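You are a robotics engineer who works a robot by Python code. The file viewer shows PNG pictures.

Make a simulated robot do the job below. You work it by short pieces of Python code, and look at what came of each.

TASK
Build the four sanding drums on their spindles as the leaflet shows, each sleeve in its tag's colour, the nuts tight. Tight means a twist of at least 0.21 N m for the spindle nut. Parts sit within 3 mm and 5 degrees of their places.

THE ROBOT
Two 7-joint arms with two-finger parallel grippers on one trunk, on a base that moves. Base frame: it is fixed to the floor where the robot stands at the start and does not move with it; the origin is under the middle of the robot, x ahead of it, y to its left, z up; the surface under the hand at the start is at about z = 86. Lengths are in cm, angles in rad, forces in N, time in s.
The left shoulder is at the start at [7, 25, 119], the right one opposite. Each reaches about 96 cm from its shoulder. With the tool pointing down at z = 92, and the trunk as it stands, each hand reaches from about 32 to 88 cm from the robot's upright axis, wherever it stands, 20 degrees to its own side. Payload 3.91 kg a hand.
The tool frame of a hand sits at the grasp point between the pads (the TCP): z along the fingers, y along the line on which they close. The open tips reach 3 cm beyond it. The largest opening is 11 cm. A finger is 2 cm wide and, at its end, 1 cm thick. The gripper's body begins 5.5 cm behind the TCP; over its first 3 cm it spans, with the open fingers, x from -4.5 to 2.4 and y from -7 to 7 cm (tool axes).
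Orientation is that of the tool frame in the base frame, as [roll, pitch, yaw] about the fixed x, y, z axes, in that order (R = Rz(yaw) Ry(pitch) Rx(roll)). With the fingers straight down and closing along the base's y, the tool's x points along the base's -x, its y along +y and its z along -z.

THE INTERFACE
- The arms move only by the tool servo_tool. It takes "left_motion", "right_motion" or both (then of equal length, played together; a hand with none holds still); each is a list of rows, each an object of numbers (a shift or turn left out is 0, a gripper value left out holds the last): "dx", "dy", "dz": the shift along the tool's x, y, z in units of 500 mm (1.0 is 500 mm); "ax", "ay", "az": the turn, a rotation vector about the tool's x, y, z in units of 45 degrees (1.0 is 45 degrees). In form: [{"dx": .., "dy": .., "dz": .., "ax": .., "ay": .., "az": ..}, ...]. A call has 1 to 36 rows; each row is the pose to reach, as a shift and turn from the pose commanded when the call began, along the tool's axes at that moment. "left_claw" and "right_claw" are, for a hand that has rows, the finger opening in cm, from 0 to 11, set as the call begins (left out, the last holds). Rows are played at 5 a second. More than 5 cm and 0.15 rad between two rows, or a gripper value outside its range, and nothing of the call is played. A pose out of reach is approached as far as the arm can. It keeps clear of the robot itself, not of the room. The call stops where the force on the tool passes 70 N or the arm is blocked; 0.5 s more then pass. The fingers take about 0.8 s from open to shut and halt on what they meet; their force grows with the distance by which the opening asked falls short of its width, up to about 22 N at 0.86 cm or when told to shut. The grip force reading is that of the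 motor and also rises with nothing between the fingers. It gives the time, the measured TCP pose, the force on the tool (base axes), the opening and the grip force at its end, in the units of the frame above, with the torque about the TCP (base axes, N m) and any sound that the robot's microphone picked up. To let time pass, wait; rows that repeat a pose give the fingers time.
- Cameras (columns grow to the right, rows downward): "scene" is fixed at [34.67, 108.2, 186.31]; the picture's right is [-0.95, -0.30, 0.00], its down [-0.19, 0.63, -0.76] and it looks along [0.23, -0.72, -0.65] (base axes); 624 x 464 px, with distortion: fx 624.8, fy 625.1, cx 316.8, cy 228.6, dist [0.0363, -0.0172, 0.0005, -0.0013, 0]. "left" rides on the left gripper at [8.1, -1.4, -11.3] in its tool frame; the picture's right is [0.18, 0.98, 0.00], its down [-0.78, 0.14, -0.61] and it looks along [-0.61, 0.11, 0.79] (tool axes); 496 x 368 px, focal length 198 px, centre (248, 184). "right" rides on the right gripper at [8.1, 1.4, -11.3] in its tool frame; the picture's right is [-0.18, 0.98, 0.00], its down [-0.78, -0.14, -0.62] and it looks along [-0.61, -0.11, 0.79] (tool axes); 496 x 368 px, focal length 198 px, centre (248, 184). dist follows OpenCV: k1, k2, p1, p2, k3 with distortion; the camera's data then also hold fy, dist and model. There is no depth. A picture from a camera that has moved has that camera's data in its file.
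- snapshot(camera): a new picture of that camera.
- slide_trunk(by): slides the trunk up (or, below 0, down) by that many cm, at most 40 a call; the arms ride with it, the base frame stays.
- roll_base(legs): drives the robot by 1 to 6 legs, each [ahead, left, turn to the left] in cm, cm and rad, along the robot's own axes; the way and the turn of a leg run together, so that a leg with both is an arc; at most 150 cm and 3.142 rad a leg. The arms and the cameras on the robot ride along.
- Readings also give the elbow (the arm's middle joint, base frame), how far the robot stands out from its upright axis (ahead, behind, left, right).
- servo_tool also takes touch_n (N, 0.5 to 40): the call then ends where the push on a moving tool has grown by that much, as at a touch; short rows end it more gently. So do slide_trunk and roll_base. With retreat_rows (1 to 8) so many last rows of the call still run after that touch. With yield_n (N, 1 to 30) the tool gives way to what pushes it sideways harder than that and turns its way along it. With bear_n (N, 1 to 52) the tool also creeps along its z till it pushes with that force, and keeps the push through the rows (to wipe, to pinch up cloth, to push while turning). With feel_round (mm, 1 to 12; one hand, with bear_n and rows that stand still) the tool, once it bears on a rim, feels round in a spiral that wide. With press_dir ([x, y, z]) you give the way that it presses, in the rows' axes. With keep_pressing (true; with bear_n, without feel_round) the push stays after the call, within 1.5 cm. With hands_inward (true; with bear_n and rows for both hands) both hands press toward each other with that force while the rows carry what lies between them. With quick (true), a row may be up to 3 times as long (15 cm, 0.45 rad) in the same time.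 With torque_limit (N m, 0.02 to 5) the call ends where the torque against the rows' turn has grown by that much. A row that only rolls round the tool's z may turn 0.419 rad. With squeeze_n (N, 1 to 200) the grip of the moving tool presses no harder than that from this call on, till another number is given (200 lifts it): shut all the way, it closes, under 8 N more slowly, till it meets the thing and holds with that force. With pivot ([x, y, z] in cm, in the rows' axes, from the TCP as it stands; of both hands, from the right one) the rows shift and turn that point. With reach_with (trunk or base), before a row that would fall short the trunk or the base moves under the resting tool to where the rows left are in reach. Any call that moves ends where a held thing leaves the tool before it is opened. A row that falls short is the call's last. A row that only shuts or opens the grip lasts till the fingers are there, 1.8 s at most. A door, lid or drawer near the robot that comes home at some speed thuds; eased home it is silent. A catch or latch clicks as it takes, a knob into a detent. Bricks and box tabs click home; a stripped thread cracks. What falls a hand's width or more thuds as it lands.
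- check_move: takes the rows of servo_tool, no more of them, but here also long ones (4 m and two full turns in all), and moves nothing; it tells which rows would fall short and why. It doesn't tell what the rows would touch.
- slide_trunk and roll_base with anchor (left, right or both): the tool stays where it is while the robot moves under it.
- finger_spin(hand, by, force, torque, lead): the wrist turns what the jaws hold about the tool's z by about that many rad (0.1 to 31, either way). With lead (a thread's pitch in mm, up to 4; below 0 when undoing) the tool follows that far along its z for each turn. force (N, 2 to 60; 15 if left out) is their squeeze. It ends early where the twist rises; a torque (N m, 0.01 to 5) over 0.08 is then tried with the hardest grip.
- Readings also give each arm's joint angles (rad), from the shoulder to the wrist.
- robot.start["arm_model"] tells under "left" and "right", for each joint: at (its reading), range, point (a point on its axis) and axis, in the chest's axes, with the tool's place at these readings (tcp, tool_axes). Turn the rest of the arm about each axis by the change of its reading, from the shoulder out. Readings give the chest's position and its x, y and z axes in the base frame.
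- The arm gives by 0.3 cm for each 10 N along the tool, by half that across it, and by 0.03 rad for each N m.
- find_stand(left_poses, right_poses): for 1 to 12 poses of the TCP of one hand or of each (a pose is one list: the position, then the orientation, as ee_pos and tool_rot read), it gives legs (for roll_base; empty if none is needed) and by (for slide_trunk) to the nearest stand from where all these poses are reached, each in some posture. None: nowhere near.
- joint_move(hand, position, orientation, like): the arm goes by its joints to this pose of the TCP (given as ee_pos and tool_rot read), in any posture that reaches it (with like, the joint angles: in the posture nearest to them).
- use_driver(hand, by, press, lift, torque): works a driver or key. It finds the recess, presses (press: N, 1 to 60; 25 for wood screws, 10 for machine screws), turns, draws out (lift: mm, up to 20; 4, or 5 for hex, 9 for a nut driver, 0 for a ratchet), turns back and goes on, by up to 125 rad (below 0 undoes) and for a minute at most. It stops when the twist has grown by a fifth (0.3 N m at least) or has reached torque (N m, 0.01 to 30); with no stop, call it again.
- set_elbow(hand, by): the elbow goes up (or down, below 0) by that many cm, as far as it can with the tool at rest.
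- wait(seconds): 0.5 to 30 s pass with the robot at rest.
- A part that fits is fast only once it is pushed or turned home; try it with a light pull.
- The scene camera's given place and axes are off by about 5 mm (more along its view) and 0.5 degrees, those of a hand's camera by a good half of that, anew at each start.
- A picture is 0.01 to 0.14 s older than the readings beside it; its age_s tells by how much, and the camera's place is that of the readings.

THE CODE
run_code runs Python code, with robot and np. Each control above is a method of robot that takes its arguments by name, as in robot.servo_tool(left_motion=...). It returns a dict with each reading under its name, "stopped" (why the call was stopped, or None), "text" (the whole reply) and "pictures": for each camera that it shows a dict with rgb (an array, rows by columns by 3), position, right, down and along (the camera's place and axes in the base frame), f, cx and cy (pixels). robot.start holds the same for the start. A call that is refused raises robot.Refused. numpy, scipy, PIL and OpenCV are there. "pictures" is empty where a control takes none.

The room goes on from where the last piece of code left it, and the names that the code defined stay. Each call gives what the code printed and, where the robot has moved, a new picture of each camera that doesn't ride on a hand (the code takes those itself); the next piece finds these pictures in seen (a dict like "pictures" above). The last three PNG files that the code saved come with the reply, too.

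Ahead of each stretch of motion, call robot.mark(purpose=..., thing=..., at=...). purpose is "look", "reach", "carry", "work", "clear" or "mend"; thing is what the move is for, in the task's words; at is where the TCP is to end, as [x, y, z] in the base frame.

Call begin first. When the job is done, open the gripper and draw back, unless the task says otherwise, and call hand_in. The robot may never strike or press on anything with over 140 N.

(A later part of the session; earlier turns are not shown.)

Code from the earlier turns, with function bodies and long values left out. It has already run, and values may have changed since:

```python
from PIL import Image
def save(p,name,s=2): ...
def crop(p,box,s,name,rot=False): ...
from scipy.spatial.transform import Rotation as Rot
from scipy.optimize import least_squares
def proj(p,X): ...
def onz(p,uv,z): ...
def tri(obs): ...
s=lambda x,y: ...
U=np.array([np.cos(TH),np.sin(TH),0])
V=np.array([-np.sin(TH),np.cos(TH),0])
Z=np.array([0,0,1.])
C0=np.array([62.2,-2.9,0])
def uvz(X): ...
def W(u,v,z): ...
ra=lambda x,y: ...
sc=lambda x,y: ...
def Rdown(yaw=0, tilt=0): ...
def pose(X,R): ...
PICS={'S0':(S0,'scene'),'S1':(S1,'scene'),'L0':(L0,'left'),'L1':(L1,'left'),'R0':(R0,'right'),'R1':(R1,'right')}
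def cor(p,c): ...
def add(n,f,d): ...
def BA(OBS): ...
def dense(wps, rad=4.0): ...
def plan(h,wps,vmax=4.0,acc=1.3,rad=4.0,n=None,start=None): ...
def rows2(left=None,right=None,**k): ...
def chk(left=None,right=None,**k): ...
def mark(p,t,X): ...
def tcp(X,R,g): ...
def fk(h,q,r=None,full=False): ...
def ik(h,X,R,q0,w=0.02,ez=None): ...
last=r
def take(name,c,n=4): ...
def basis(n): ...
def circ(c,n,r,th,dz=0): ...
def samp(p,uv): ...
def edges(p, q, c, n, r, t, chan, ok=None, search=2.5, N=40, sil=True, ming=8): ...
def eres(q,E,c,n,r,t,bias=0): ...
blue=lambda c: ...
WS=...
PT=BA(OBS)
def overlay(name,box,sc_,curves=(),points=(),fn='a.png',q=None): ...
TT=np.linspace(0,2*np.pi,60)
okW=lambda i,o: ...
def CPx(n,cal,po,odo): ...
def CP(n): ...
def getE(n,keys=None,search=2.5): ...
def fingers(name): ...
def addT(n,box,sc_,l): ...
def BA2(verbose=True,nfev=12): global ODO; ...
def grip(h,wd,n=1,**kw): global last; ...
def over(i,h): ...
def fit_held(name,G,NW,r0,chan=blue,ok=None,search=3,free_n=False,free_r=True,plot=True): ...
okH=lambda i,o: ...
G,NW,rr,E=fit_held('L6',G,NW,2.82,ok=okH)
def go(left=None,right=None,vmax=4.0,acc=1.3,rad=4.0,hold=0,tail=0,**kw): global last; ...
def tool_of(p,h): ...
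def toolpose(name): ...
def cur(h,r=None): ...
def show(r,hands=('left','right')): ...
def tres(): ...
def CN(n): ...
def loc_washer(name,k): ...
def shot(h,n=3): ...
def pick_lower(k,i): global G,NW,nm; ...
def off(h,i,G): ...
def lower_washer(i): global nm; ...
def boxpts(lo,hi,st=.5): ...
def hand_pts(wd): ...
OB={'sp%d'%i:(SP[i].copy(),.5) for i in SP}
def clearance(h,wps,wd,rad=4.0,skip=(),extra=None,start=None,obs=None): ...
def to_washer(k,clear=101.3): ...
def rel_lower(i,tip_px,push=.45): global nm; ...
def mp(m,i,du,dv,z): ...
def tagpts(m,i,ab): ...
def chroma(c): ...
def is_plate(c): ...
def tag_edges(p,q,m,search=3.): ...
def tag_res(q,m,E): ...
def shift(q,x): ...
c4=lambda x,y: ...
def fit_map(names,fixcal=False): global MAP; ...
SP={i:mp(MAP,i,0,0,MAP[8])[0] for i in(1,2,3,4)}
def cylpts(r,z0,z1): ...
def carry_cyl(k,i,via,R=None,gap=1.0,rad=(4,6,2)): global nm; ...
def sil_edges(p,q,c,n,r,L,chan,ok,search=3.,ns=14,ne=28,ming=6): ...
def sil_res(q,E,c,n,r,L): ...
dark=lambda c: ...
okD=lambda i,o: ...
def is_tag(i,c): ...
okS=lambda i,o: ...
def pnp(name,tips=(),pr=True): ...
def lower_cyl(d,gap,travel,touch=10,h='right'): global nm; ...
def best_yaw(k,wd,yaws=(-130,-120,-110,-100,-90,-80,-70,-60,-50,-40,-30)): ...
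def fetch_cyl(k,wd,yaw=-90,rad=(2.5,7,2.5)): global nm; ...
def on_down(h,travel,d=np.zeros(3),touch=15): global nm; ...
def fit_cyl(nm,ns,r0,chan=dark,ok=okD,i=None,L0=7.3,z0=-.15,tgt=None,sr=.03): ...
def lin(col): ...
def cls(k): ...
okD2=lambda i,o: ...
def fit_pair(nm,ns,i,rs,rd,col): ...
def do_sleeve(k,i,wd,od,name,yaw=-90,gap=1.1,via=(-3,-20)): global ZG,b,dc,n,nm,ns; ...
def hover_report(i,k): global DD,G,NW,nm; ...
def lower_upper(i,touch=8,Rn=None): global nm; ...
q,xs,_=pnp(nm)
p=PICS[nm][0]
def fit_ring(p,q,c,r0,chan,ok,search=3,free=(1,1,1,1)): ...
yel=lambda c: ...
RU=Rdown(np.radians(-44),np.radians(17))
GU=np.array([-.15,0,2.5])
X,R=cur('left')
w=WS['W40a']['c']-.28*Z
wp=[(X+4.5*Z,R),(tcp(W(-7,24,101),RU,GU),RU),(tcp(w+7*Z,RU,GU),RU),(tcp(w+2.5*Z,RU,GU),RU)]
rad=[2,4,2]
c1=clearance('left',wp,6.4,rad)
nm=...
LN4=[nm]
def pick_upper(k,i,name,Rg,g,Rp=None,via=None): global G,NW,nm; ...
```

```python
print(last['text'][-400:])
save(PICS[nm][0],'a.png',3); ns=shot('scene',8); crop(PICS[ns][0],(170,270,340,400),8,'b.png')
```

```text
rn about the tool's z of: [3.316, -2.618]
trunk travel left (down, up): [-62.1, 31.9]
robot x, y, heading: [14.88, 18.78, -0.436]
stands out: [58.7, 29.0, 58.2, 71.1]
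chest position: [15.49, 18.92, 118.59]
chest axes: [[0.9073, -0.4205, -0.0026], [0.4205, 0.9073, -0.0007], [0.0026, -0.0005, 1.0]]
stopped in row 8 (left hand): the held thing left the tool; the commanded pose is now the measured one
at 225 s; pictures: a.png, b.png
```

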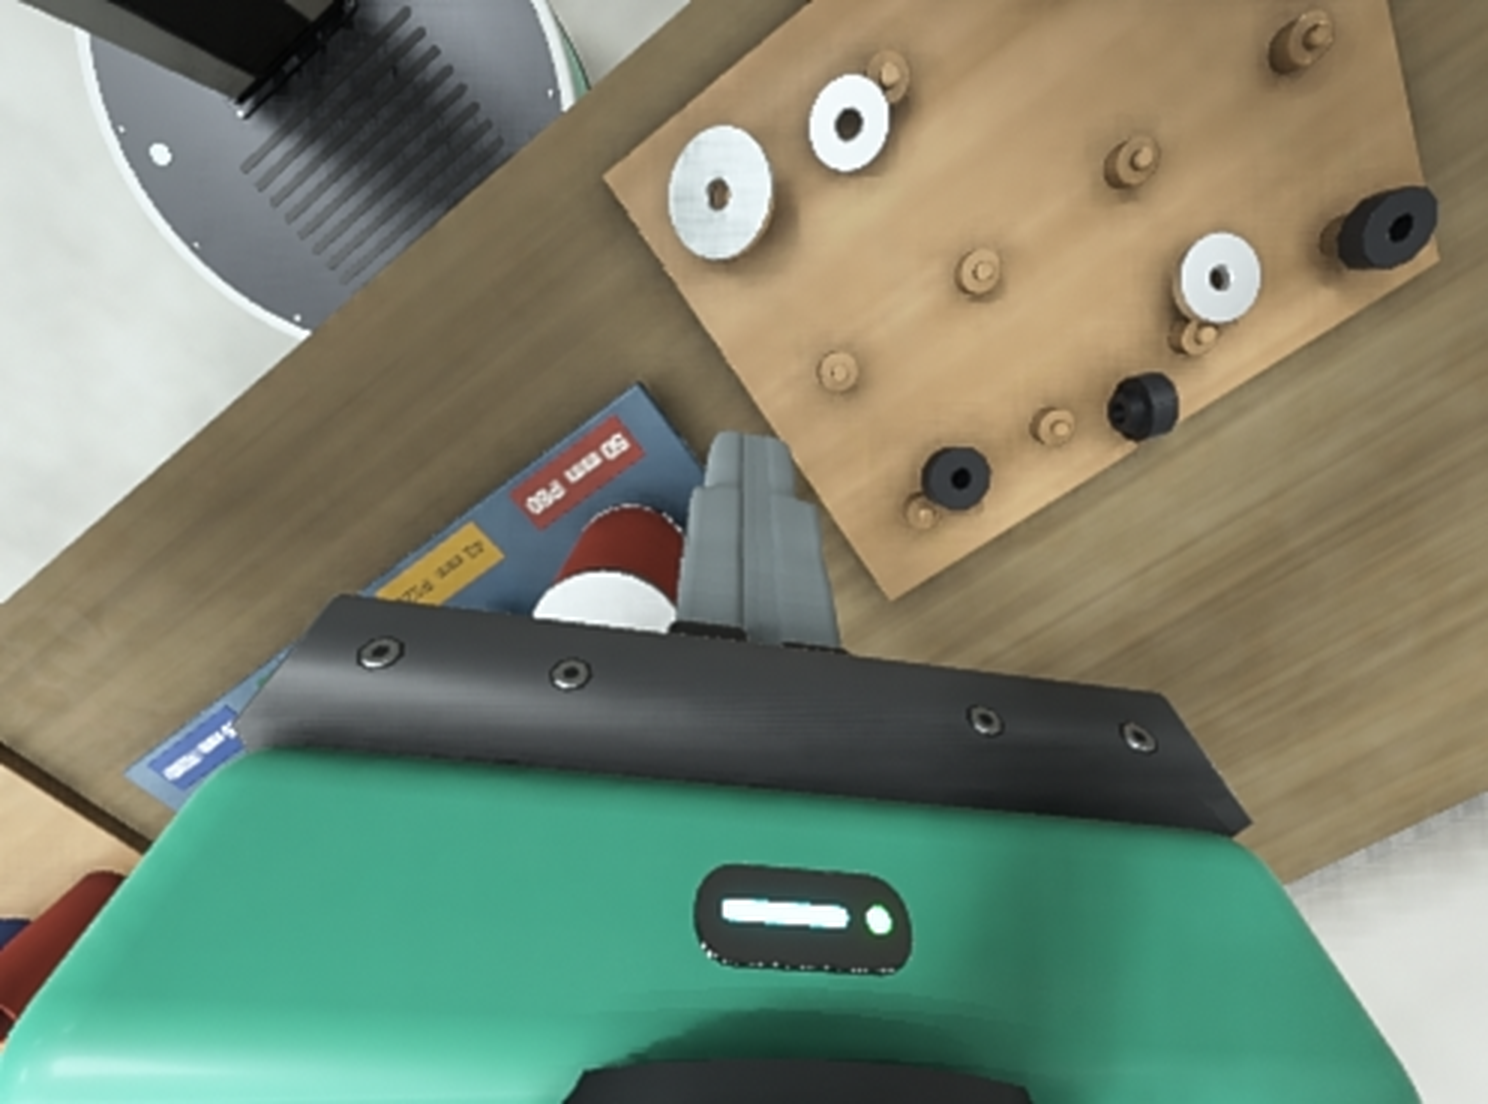

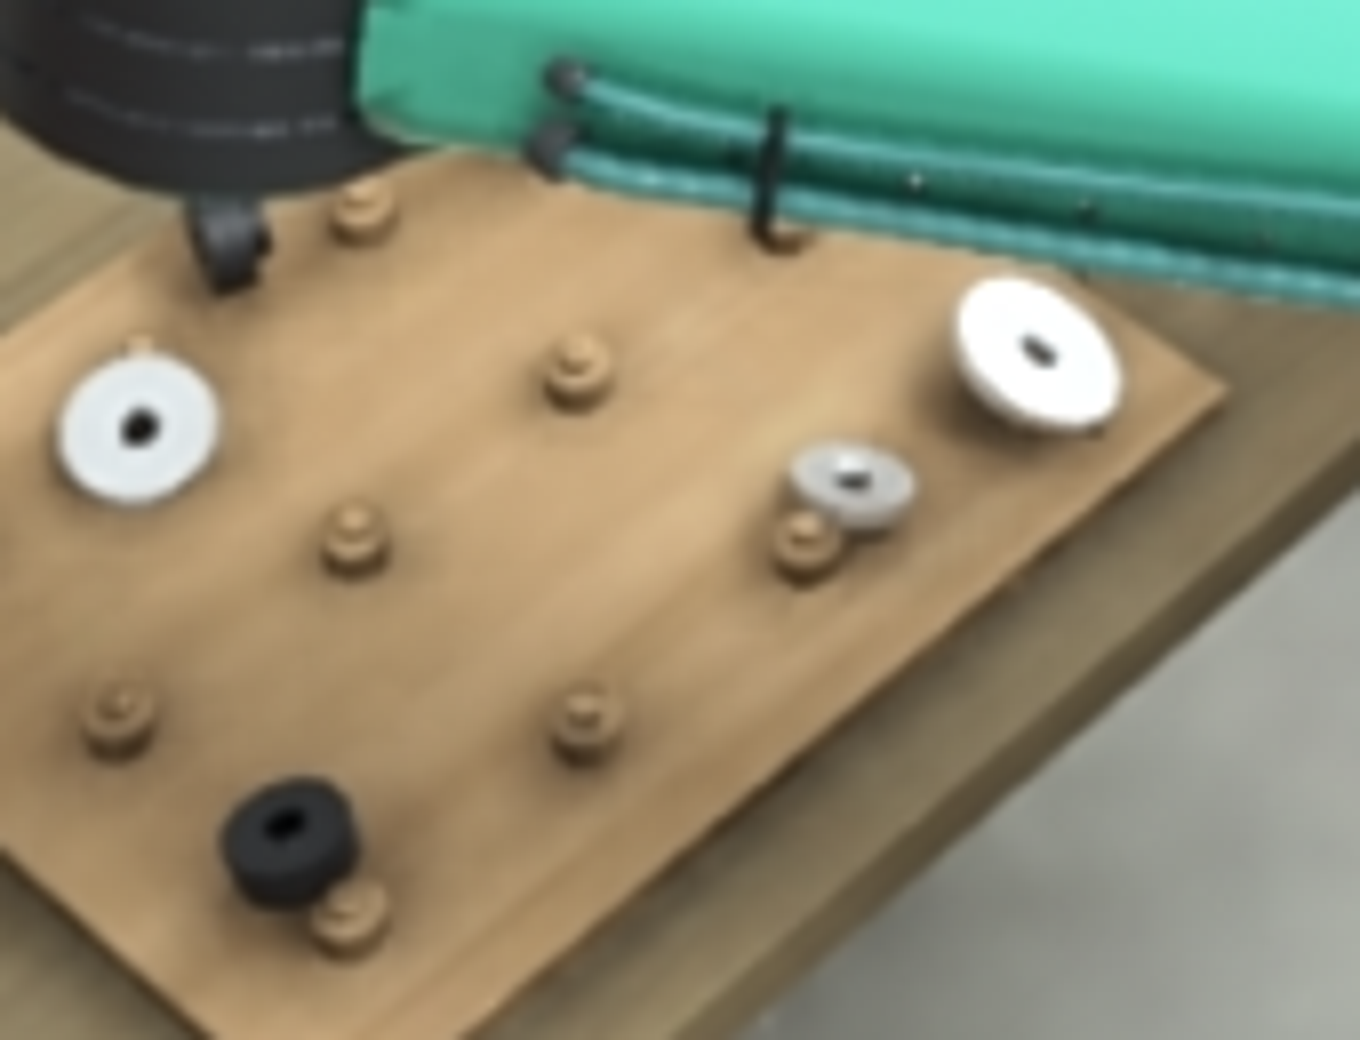

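```python
LN4.append(nm)
def fit_disc(names,c,n,r0,search=6,sr=.02,qs=None):
    x=np.r_[c,n[:2]/n[2],r0]; vs=[(PICS[a][0],(qs or {}).get(a) or CN(a)) for a in names]
    for se in(search,3,2,1.5):
        nn=np.r_[x[3:5],1]; EE=[edges(p,q,x[:3],nn,x[5],0,blue,okW,se,N=60,sil=False) for p,q in vs]
        so=least_squares(lambda x:np.concatenate([eres(q,E,x[:3],np.r_[x[3:5],1],x[5],0,.12)/(.2 if 'dist' not in q else .4) for (p,q),E in zip(vs,EE) if len(E)]+[[(x[5]-r0)/sr]]),x,loss='soft_l1'); x=so.x
    nn=np.r_[x[3:5],1]; nn/=np.linalg.norm(nn)
    print('disc',uvz(x[:3]),'n',uvz(C0+nn),'tilt %.1f'%np.degrees(np.arccos(nn[2])),'d %.2f'%(2*x[5]),[len(E) for E in EE],np.median(abs(so.fun)).round(2))
    return dict(c=x[:3],n=nn,r=x[5],t=0)
for k in('W25b','W32b'): fit_disc([nm,ns],WS[k]['c'],WS[k]['n'],WS[k]['r'],3)
c,e=tri([(CN(nm),(718/3,194/3)),(CN(ns),(170+1039/8,270+351/8))]); print(uvz(c),e)
d=fit_disc([nm,ns],c,Z-.3*U-.35*V,2.36)
overlay(nm,(200,20,320,110),8,[circ(d['c'],d['n'],d['r'],TT),circ(d['c'],d['n'],d['r'],TT,.6)],q=CN(nm))
```

```text
disc [-9.808 32.154 87.749] n [ 0.115 -0.369  0.922] tilt 22.8 d 3.14 [60, 53] 0.28
disc [ 4.786 43.343 87.739] n [-0.211  0.204  0.956] tilt 17.1 d 3.90 [60, 60] 0.36
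[-10.726  26.278  88.39 ] [array([0., 0.]), array([ 0.1, -0. ])]
disc [-10.711  26.259  88.362] n [-0.319 -0.374  0.871] tilt 29.4 d 4.71 [60, 60] 0.22
at 225 s; pictures: a.png
```

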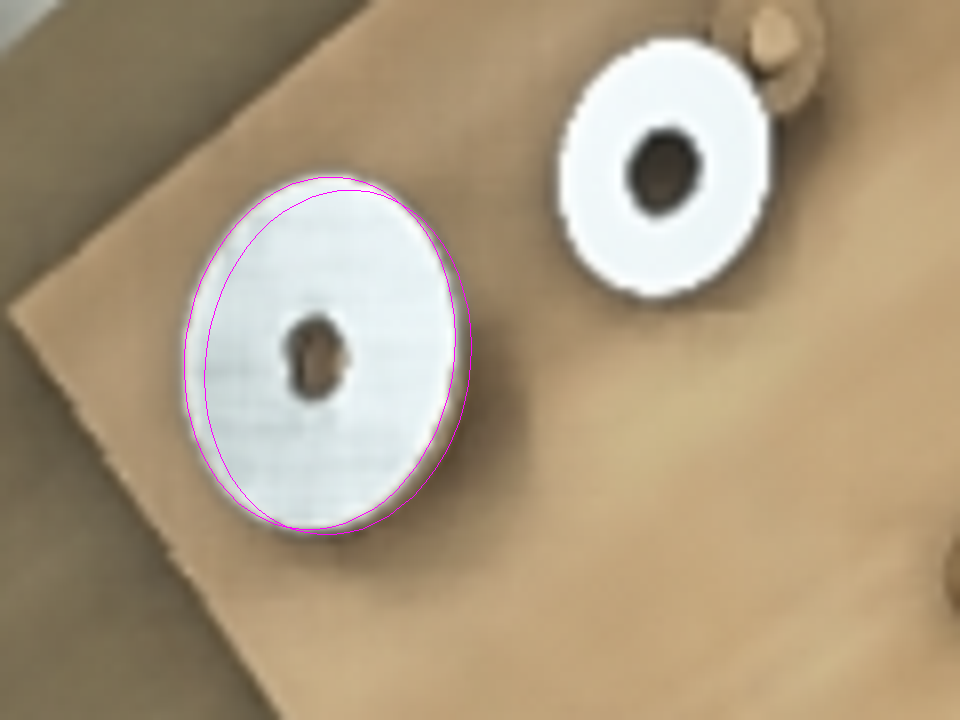

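```python
WS['W40a']=d; OB['W40a']=(np.r_[d['c'][:2],89.5],2.2)
def yaw_of(n):
    a=uvz(C0+n); return (np.arctan2(a[1],a[0])-np.pi+np.pi)%(2*np.pi)-np.pi
def approach_disc(k,wd,name,via,zc=None,purpose='reach',hold=0,rad=(2,4,2)):
    global nm,RG,GG
    d=WS[k]; RG=Rdown(yaw_of(d['n'])); w=d['c']-.3*d['n']; GG=np.array([0,0,zc or 3-(w[2]-86.98)])
    print('yaw',np.degrees(yaw_of(d['n'])),'g',GG,'n in tool',RG.T@d['n'])
    wp=via(w)+[(tcp(w+6*Z,RG,GG),RG),(tcp(w+1.6*Z,RG,GG),RG)]; rad=rad[-(len(wp)-1):]
    chk(left=wp,rad=rad); c1=clearance('left',wp,wd,rad); c2=clearance('left',[(tcp(w,RG,GG),RG)],wd,start=wp[-1],skip=[k])
    if min(c1,c2)<.25: print('NOT MOVED'); return False
    mark(purpose,name,tcp(w,RG,GG)); go(left=wp,rad=rad,hold=hold,left_claw=wd); return True
def disc_in_tool(k):
    global nm
    nm=shot('left'); X,R=toolpose(nm); d=WS[k]; q=CN(nm); p=PICS[nm][0]; x=np.r_[d['c'],d['n'][:2]/d['n'][2]]; x0=x.copy()
    for se in(5,2,1.5):
        E=edges(p,q,x[:3],np.r_[x[3:5],1],d['r'],0,blue,okW,se,N=72,sil=False)
        so=least_squares(lambda x:np.r_[eres(q,E,x[:3],np.r_[x[3:5],1],d['r'],0,.1)/.3,(x-x0)/[.3,.3,.1,.03,.03]],x,loss='soft_l1'); x=so.x
    n=np.r_[x[3:5],1]; n/=np.linalg.norm(n); g=R.T@(x[:3]-.3*n-X)
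    print('disc middle in tool',g,'normal',R.T@n,'moved',uvz(C0+x[:3]-d['c']),len(E),'reading z',last['left_ee_pos'][2],'picture z',X[2].round(2))
    u0=proj(q,x[:3])[0].astype(int); overlay(nm,(u0[0]-90,u0[1]-60,u0[0]+90,u0[1]+60),5,[circ(x[:3],n,d['r'],TT)],q=q)
    return g,R.T@n
def settle_on(g,GG,h='left',touch=5):
    X,R=cur(h); return go(**{h:[(X+R@(g-GG),RG)]},vmax=.5,acc=.3,touch_n=touch)
if approach_disc('W40a',6.4,'41 mm upper washer',lambda w:[],purpose='mend'):
    g,NW=disc_in_tool('W40a'); settle_on(g,GG); g,NW=disc_in_tool('W40a')
```

```text
yaw 49.572800567831244 g [0.    0.    1.879] n in tool [ 0.492 -0.    -0.871]
every row is in reach
clearance {'peg00': 2.37, 'W25b': 2.41, 'W40a': 1.0}
clearance {'peg00': 2.32, 'W25b': 2.39}
t 229.3 stopped None
left uvz [-10.253  26.388  91.586] rot [ 3.136 -0.004 -2.714] F [-0.4  0.9  0.4] T [-0.03, -0.04, 0.0] w 6.37 gf 0.0 q [ 1.69  1.08 -1.94  2.3   1.43 -1.34  2.09]
disc middle in tool [0.059 0.154 3.485] normal [ 0.493 -0.009 -0.87 ] moved [0.185 0.072 0.001] 72 reading z 91.7 picture z 91.59
t 230.6 stopped None
left uvz [-10.611  26.284  90.079] rot [-3.137  0.004 -2.712] F [0.6 0.2 0.8] T [-0.01, 0.02, -0.01] w 6.39 gf 0.2 q [ 1.65  1.08 -1.96  2.3   1.37 -1.31  2.11]
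disc middle in tool [-0.132  0.068  1.818] normal [ 0.478 -0.04  -0.877] moved [0.06  0.053 0.161] 67 reading z 90.05 picture z 90.08
at 231 s; pictures: scene, a.png
```

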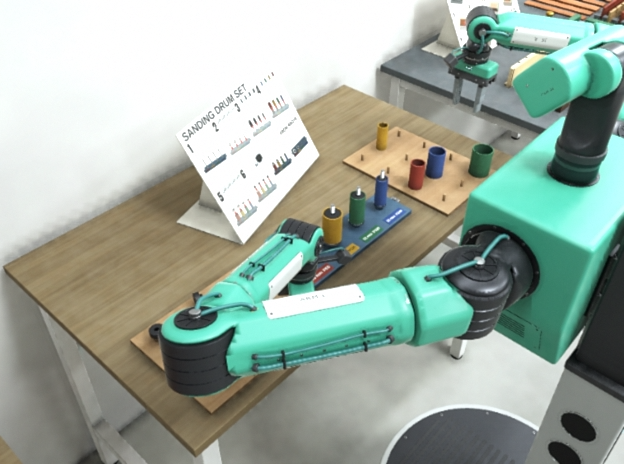

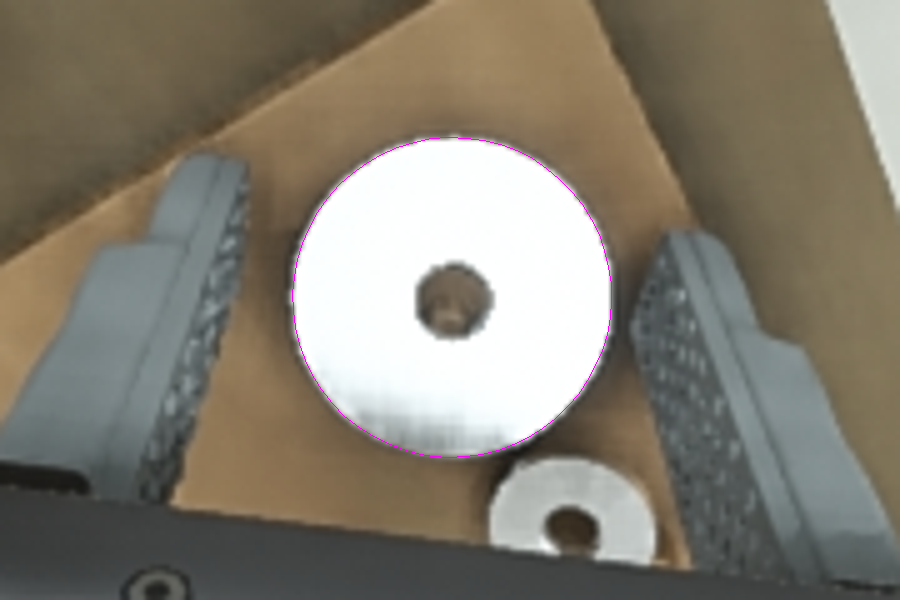

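```python
def level(R,NW,yaw=None):
    n=R@NW; ax=np.cross(n,Z); Rl=Rot.from_rotvec(ax/np.linalg.norm(ax)*np.arccos(n[2])).as_matrix()@R
    return Rl if yaw is None else Rot.from_rotvec(Z*yaw).as_matrix()@Rl
def carry_disc(k,i,name,g,dyaw=0.,dv=8):
    global G,NW,nm
    r=grip('left',0); OB.pop(k,None)
    if abs(r['left_grip_width']-2*WS[k]['r']+.12)>.12: print('GRIP?'); return
    X,R=cur('left'); NW=R.T@WS[k]['n']; G=np.array([g[0],0,g[2]])+.3*NW; Rp=level(R,NW,dyaw)
    mark('carry',name,tcp(np.r_[SP[i][:2],97],Rp,G))
    wp=[(X+1.2*Z+.8*WS[k]['n'],R),(X+6*Z+.8*WS[k]['n'],R),(tcp(over(1,4.2)+dv*V-2*U,Rp,G),Rp),(tcp(over(i,3.6),Rp,G),Rp),(tcp(over(i,1.7),Rp,G),Rp)]; rad=[1,3,5,2]
    chk(left=wp,rad=rad)
    if clearance('left',wp,2*WS[k]['r'],rad,skip=[p for p in OB if p[0]=='p'])<.5: print('NOT MOVED'); return
    r=go(left=wp,rad=rad,acc=1.0)
    if not r['stopped']: hover_report(i,k)
carry_disc('W40a',2,'41 mm upper washer',g)
```

```text
t 231.7 stopped None
left uvz [-10.567  26.4    89.983] rot [-3.141  0.002 -2.711] F [-0.7 -1.3  2.1] T [0.01, 0.06, -0.02] w 4.63 gf 22.1 q [ 1.65  1.08 -1.96  2.3   1.38 -1.31  2.1 ]
every row is in reach
clearance {'sp1': 2.21, 'sp2': 1.83, 'on2': 2.22, 'W25b': 2.34}
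t 233.6 stopped stopped in row 8 (left hand): the held thing left the tool; the commanded pose is now the measured one
left uvz [ -5.992  23.948 101.083] rot [-3.132 -0.283 -2.714] F [0.7 0.2 0.1] T [0.0, 0.01, -0.03] w 0.0 gf 15.8 q [ 1.78  1.05 -1.78  2.09  1.91 -1.4   1.86]
at 234 s; pictures: scene
```

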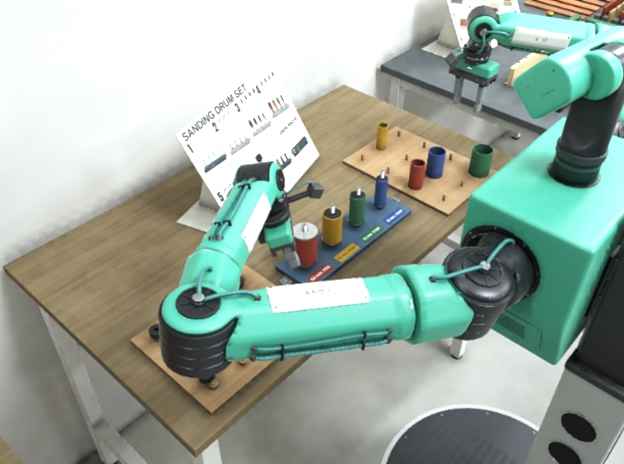

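```python
print(last['text'])
nm=shot('left'); save(PICS[nm][0],'a.png',3); ns=shot('scene',8); crop(PICS[ns][0],(130,200,380,420),5,'b.png')
```

```text
time: 233.6
left_ee_pos: [66.83, 21.4, 101.08]
left_tool_rot: [-3.135, -0.281, -2.714]
left_contact_force: [0.7, -0.1, 0.1]
left_torque: [0.0, 0.01, -0.03]
left_grip_width: 0.0
left_gripper_force: 15.8
left_joint angles: [1.777, 1.049, -1.778, 2.093, 1.913, -1.403, 1.859]
left_elbow: [65.65, 60.26, 122.11]
right_ee_pos: [40.5, -41.53, 107.91]
right_tool_rot: [3.139, -0.004, 1.134]
right_contact_force: [0.1, -0.6, 0.6]
right_torque: [0.0, -0.02, 0.01]
right_grip_width: 5.06
right_gripper_force: 0.1
right_joint angles: [2.103, 1.344, -1.934, 1.958, -1.405, 1.667, -0.969]
right_elbow: [3.64, -45.87, 122.81]
left joints allow a turn about the tool's z of: [4.887, -1.222]
trunk travel left (down, up): [-61.5, 32.5]
robot x, y, heading: [14.87, 18.78, -0.436]
stands out: [55.2, 29.0, 66.2, 71.1]
chest position: [15.48, 18.88, 118.0]
chest axes: [[0.9072, -0.4206, -0.0019], [0.4206, 0.9072, 0.0001], [0.0017, -0.0008, 1.0]]
stopped in row 8 (left hand): the held thing left the tool; the commanded pose is now the measured one
at 234 s; pictures: a.png, b.png
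```

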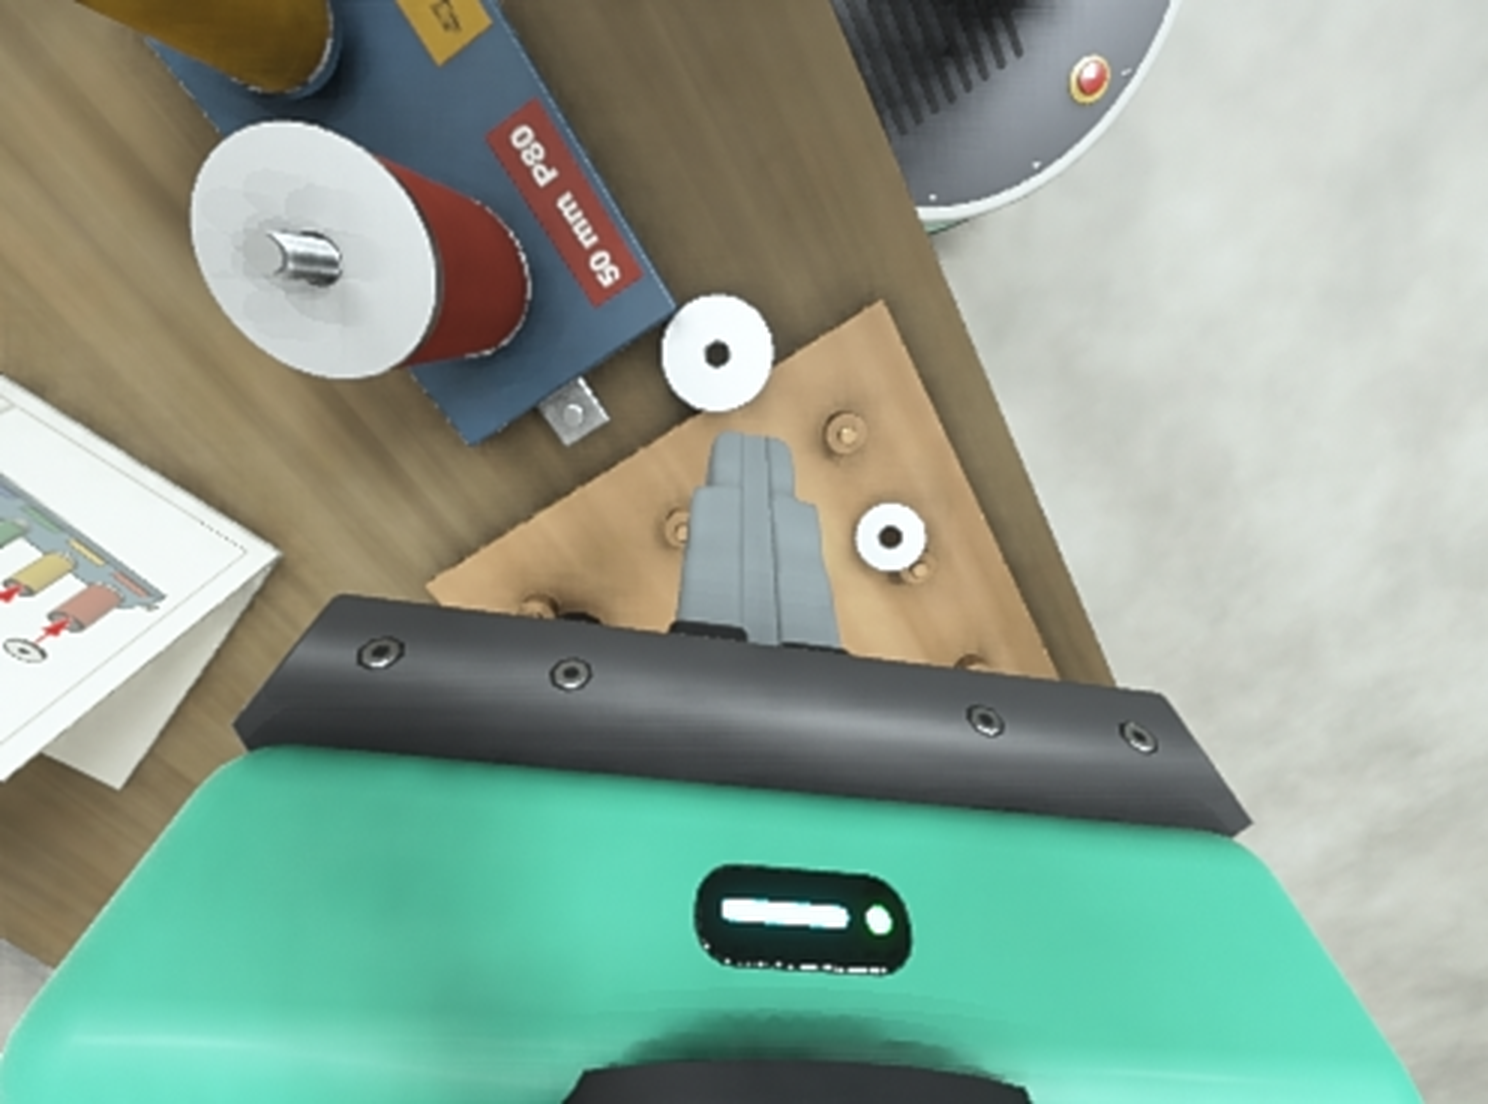

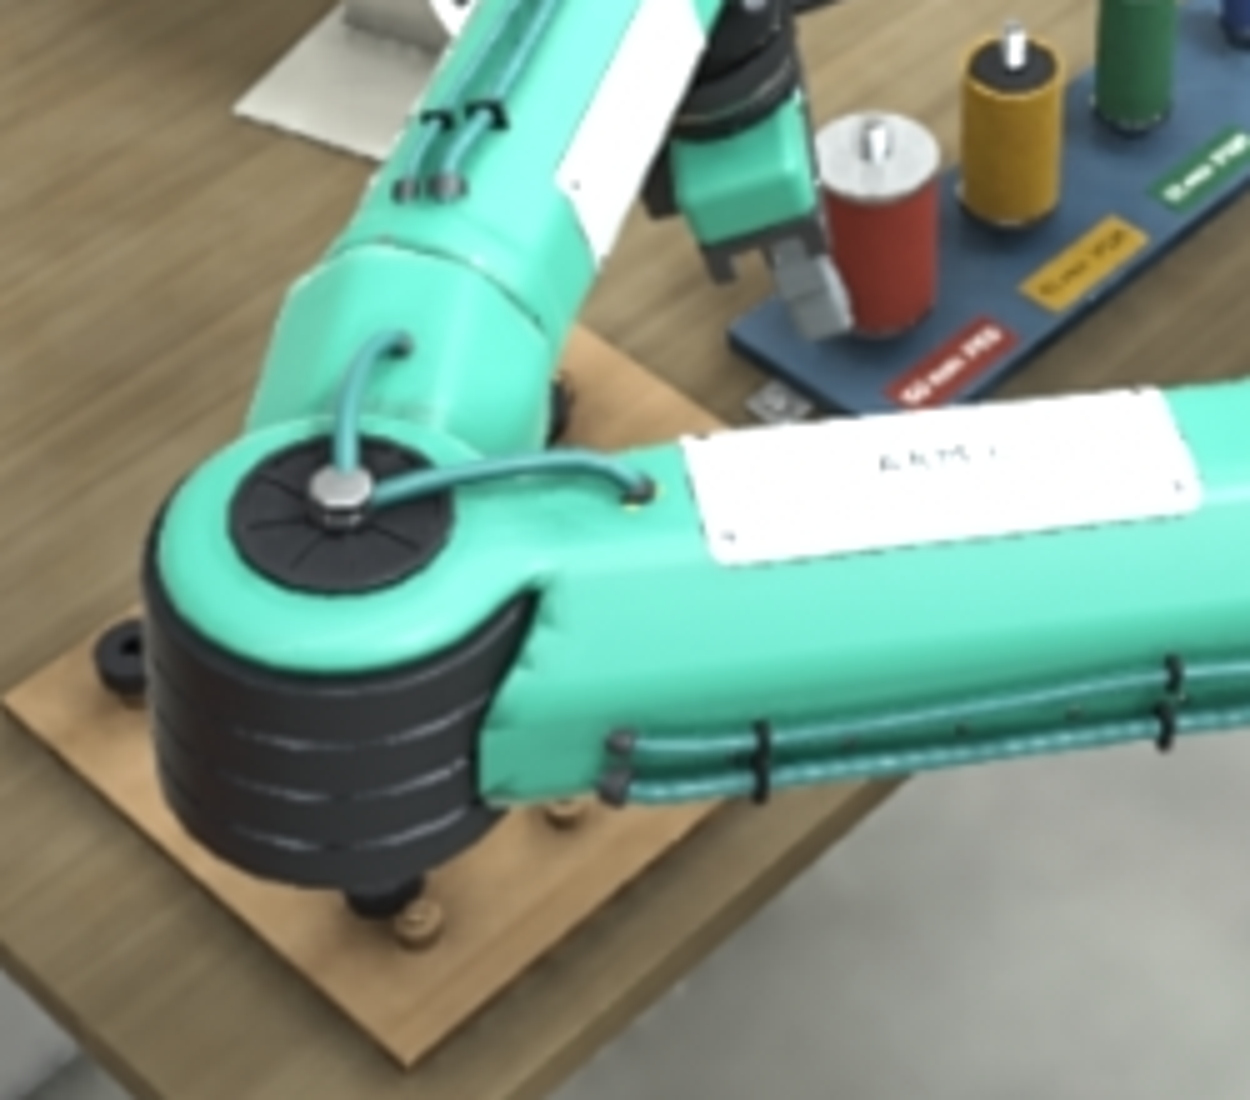

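```python
q,xs,_=pnp(nm); p=PICS[nm][0]
okW0=okW
okW=lambda i,o:(i[2]>130 and abs(i[0]-i[2])<35 and i[2]-o[2]>50)
c=onz(q,(717/3,353/3),87.1); print(uvz(c))
for n0 in (Z-.2*V,Z+.2*V,Z+.2*U,Z-.2*U):
    d=fit_disc([nm],c,n0,2.35,4,sr=.01,qs={nm:q})
d=fit_disc([nm],c,Z-.2*V,2.35,4,sr=.01,qs={nm:q})
print('plate corner',uvz(onz(q,(676/3,309/3),87.2)),'tray corner',uvz(onz(q,(882/3,299/3),86.7)))
overlay(nm,(170,80,310,160),10,[circ(d['c'],d['n'],d['r'],TT),circ(d['c'],d['n'],d['r'],TT,.6)],q=q)
rr_=shot('right'); save(PICS[rr_][0],'b.png',2)
```

```text
L70 edges 45 {} shift [-0.117  0.089 -0.082] rot [ 0.024  0.009 -0.019] r 0.5 res 0.04
[-7.156 21.068 87.1  ]
disc [-7.139 21.089 87.232] n [-0.005 -0.283  0.959] tilt 16.5 d 4.70 [60] 0.43
disc [-7.15  21.183 87.214] n [-0.063  0.172  0.983] tilt 10.6 d 4.70 [60] 0.49
disc [-7.15  21.183 87.214] n [-0.063  0.172  0.983] tilt 10.6 d 4.70 [60] 0.49
disc [-7.15  21.183 87.214] n [-0.063  0.172  0.983] tilt 10.6 d 4.70 [60] 0.49
disc [-7.139 21.089 87.232] n [-0.005 -0.283  0.959] tilt 16.5 d 4.70 [60] 0.43
plate corner [-6.626 18.748 87.2  ] tray corner [-14.209  22.827  86.7  ]
at 234 s; pictures: a.png, b.png
```

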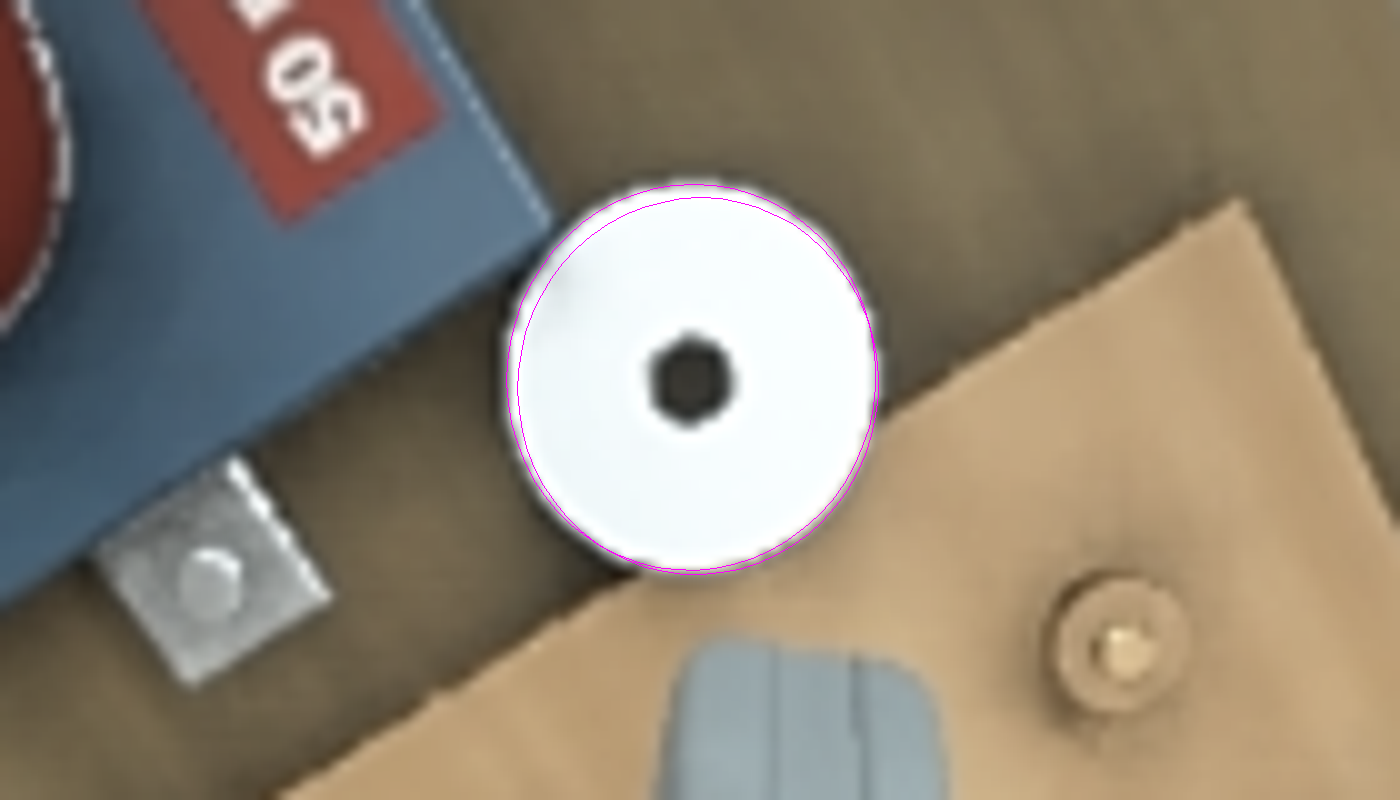

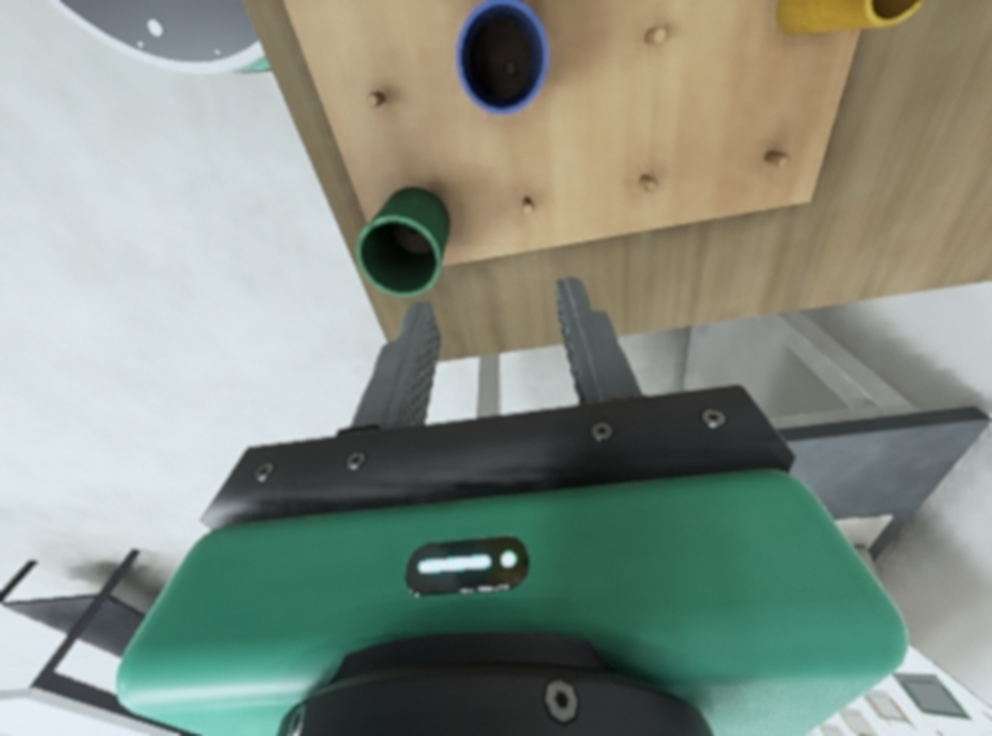

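```python
LA=nm; QA=q
WS['W40a']=dict(c=W(-7.14,21.08,87.05),n=np.array(-.18*V+.984*Z),r=2.35,t=0)
OB['W40a']=(W(-7.14,21.08,87.5),2.35)
if approach_disc('W40a',6.4,'41 mm upper washer',lambda w:[],zc=2.35,purpose='mend'):
    nm=shot('left'); q,xs,_=pnp(nm)
    d=fit_disc([LA,nm],WS['W40a']['c'],WS['W40a']['n'],2.35,4,sr=.02,qs={LA:QA,nm:q})
    X,R=toolpose(nm); X=X+xs[:3]; print('middle in tool',R.T@(d['c']-.3*d['n']-X),R.T@d['n'],'tool',uvz(X))
    overlay(nm,(110,40,390,230),5,[circ(d['c'],d['n'],d['r'],TT),circ(d['c'],d['n'],d['r'],TT,.6)],q=q)
```

```text
yaw 89.99999999999955 g [0.   0.   2.35] n in tool [ 0.18  -0.    -0.984]
every row is in reach
clearance {'on1': 2.28, 'W40a': 0.91}
clearance {'sp1': 3.0, 'on1': 1.76}
t 236.0 stopped None
left uvz [-7.082 21.064 90.533] rot [ 3.137  0.006 -2.008] F [-0.  -0.1  0.3] T [-0.01, -0.02, 0.01] w 6.37 gf 0.1 q [ 1.71  0.88 -1.98  2.2   1.46 -1.29  2.88]
L73 edges 23 {} shift [-0.059 -0.009 -0.087] rot [ 0.001  0.006 -0.003] r 0.5 res 0.04
disc [-7.124 21.121 86.839] n [ 0.003 -0.232  0.973] tilt 13.4 d 4.74 [60, 47] 0.45
middle in tool [-0.113 -0.036  3.9  ] [ 0.226  0.002 -0.974] tool [-7.141 21.056 90.446]
at 236 s; pictures: scene, a.png
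```

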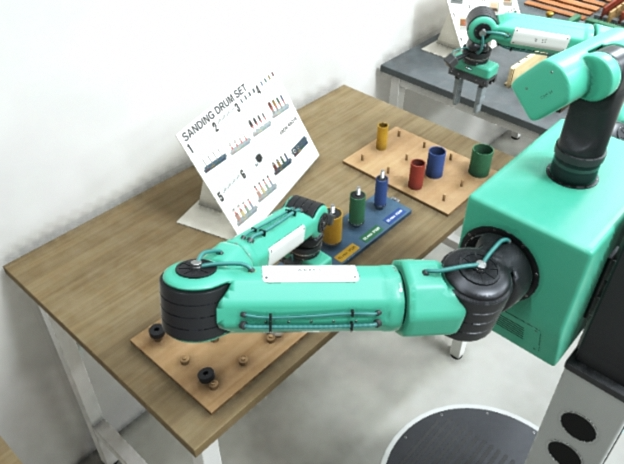

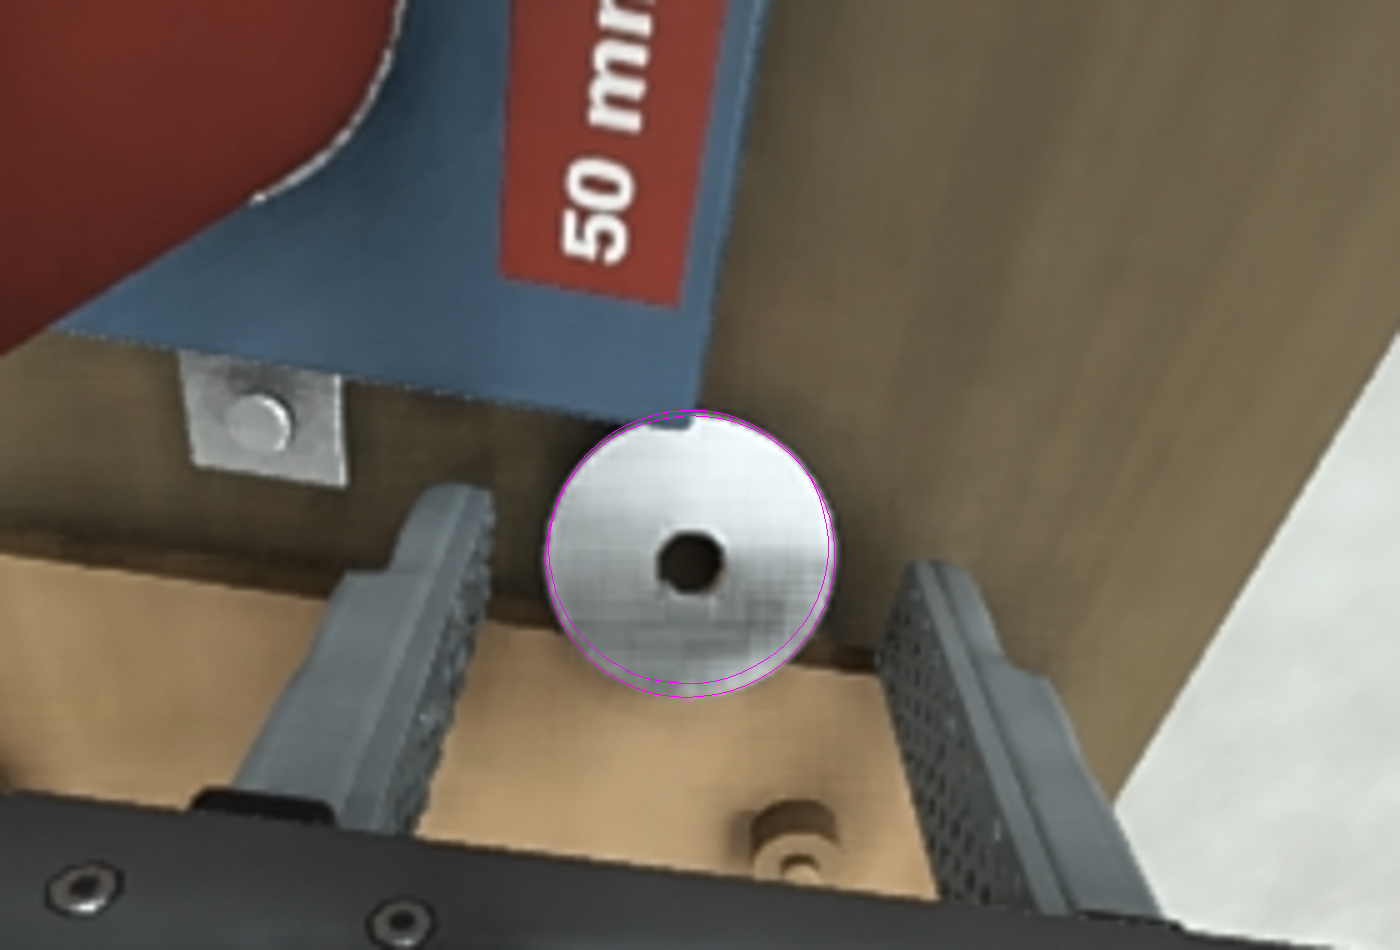

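```python
WS['W40a']=d; d['r']=2.36
X,R=cur('left')
r=go(left=[(X-1.62*Z+.05*V,RG)],vmax=.4,acc=.3,touch_n=3)
g,NW=disc_in_tool('W40a'); q,xs,_=pnp(nm); print('tool',uvz(toolpose(nm)[0]+xs[:3]))
```

```text
t 238.1 stopped stopped in row 6 (left hand): the force on the tool changed by as much as was asked; the commanded pose now lies on the row's line, as far along as the tool got
left uvz [-7.101 21.393 88.877] rot [ 3.141 -0.    -2.008] F [-0.  -0.1  0.6] T [0.03, 0.01, -0.05] w 6.37 gf 0.0 q [ 1.68  0.88 -1.99  2.19  1.42 -1.26  2.89]
disc middle in tool [ 0.024 -0.094  2.45 ] normal [ 0.236 -0.007 -0.972] moved [ 0.119  0.176 -0.12 ] 32 reading z 89.04 picture z 88.88
L74 edges 22 {} shift [-0.116 -0.169  0.07 ] rot [-0.007  0.007  0.004] r 0.5 res 0.05
tool [-7.217 21.223 88.947]
at 238 s; pictures: scene, a.png
```

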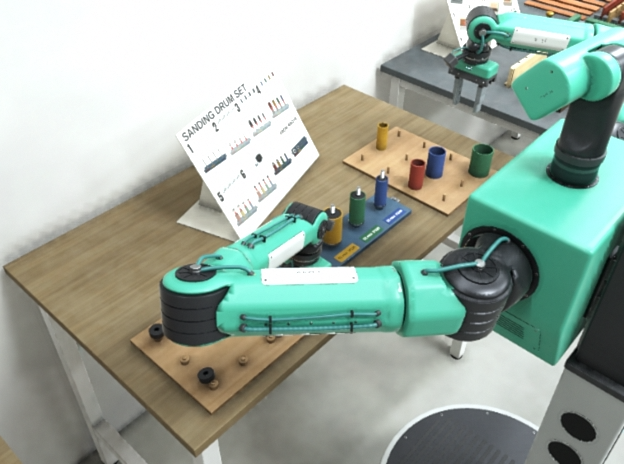

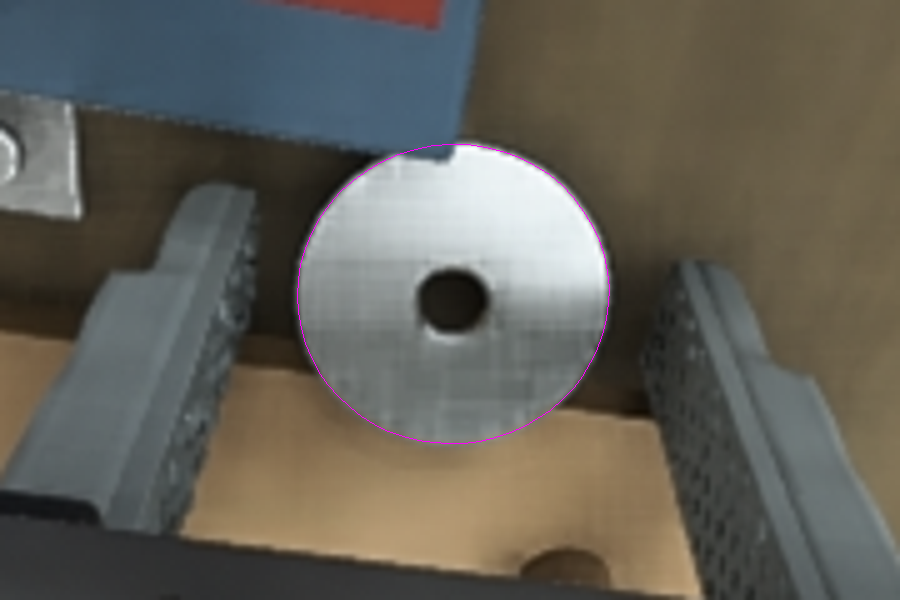

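```python
r=grip('left',0,n=2); OB.pop('W40a',None)
n1=shot('left')
X,R=cur('left'); mark('carry','41 mm upper washer',np.r_[SP[2][:2],99.3])
r=go(left=[(X+.6*Z+.3*V,R),(X+2.2*Z+.5*V,R)],vmax=.5,acc=.2,rad=.3)
n2=shot('left')
A=Image.fromarray(PICS[n1][0]['rgb']).crop((180,110,320,220)).resize((700,550),Image.BICUBIC);B=Image.fromarray(PICS[n2][0]['rgb']).crop((180,110,320,220)).resize((700,550),Image.BICUBIC)
im=Image.new('RGB',(1400,550)); im.paste(A,(0,0)); im.paste(B,(700,0)); im.save('a.png')
```

```text
t 238.8 stopped None
left uvz [-7.19  21.28  89.009] rot [-3.139 -0.003 -2.008] F [-1.5 -1.   1.1] T [0.04, 0.05, 0.03] w 4.49 gf 22.2 q [ 1.67  0.89 -1.98  2.2   1.42 -1.26  2.89]
t 240.6 stopped None
left uvz [-7.114 21.781 91.315] rot [-3.138 -0.004 -2.008] F [ 0.4 -0.1  0.6] T [0.0, -0.01, -0.03] w 4.49 gf 21.4 q [ 1.71  0.91 -1.96  2.21  1.47 -1.29  2.86]
at 241 s; pictures: scene, a.png
```

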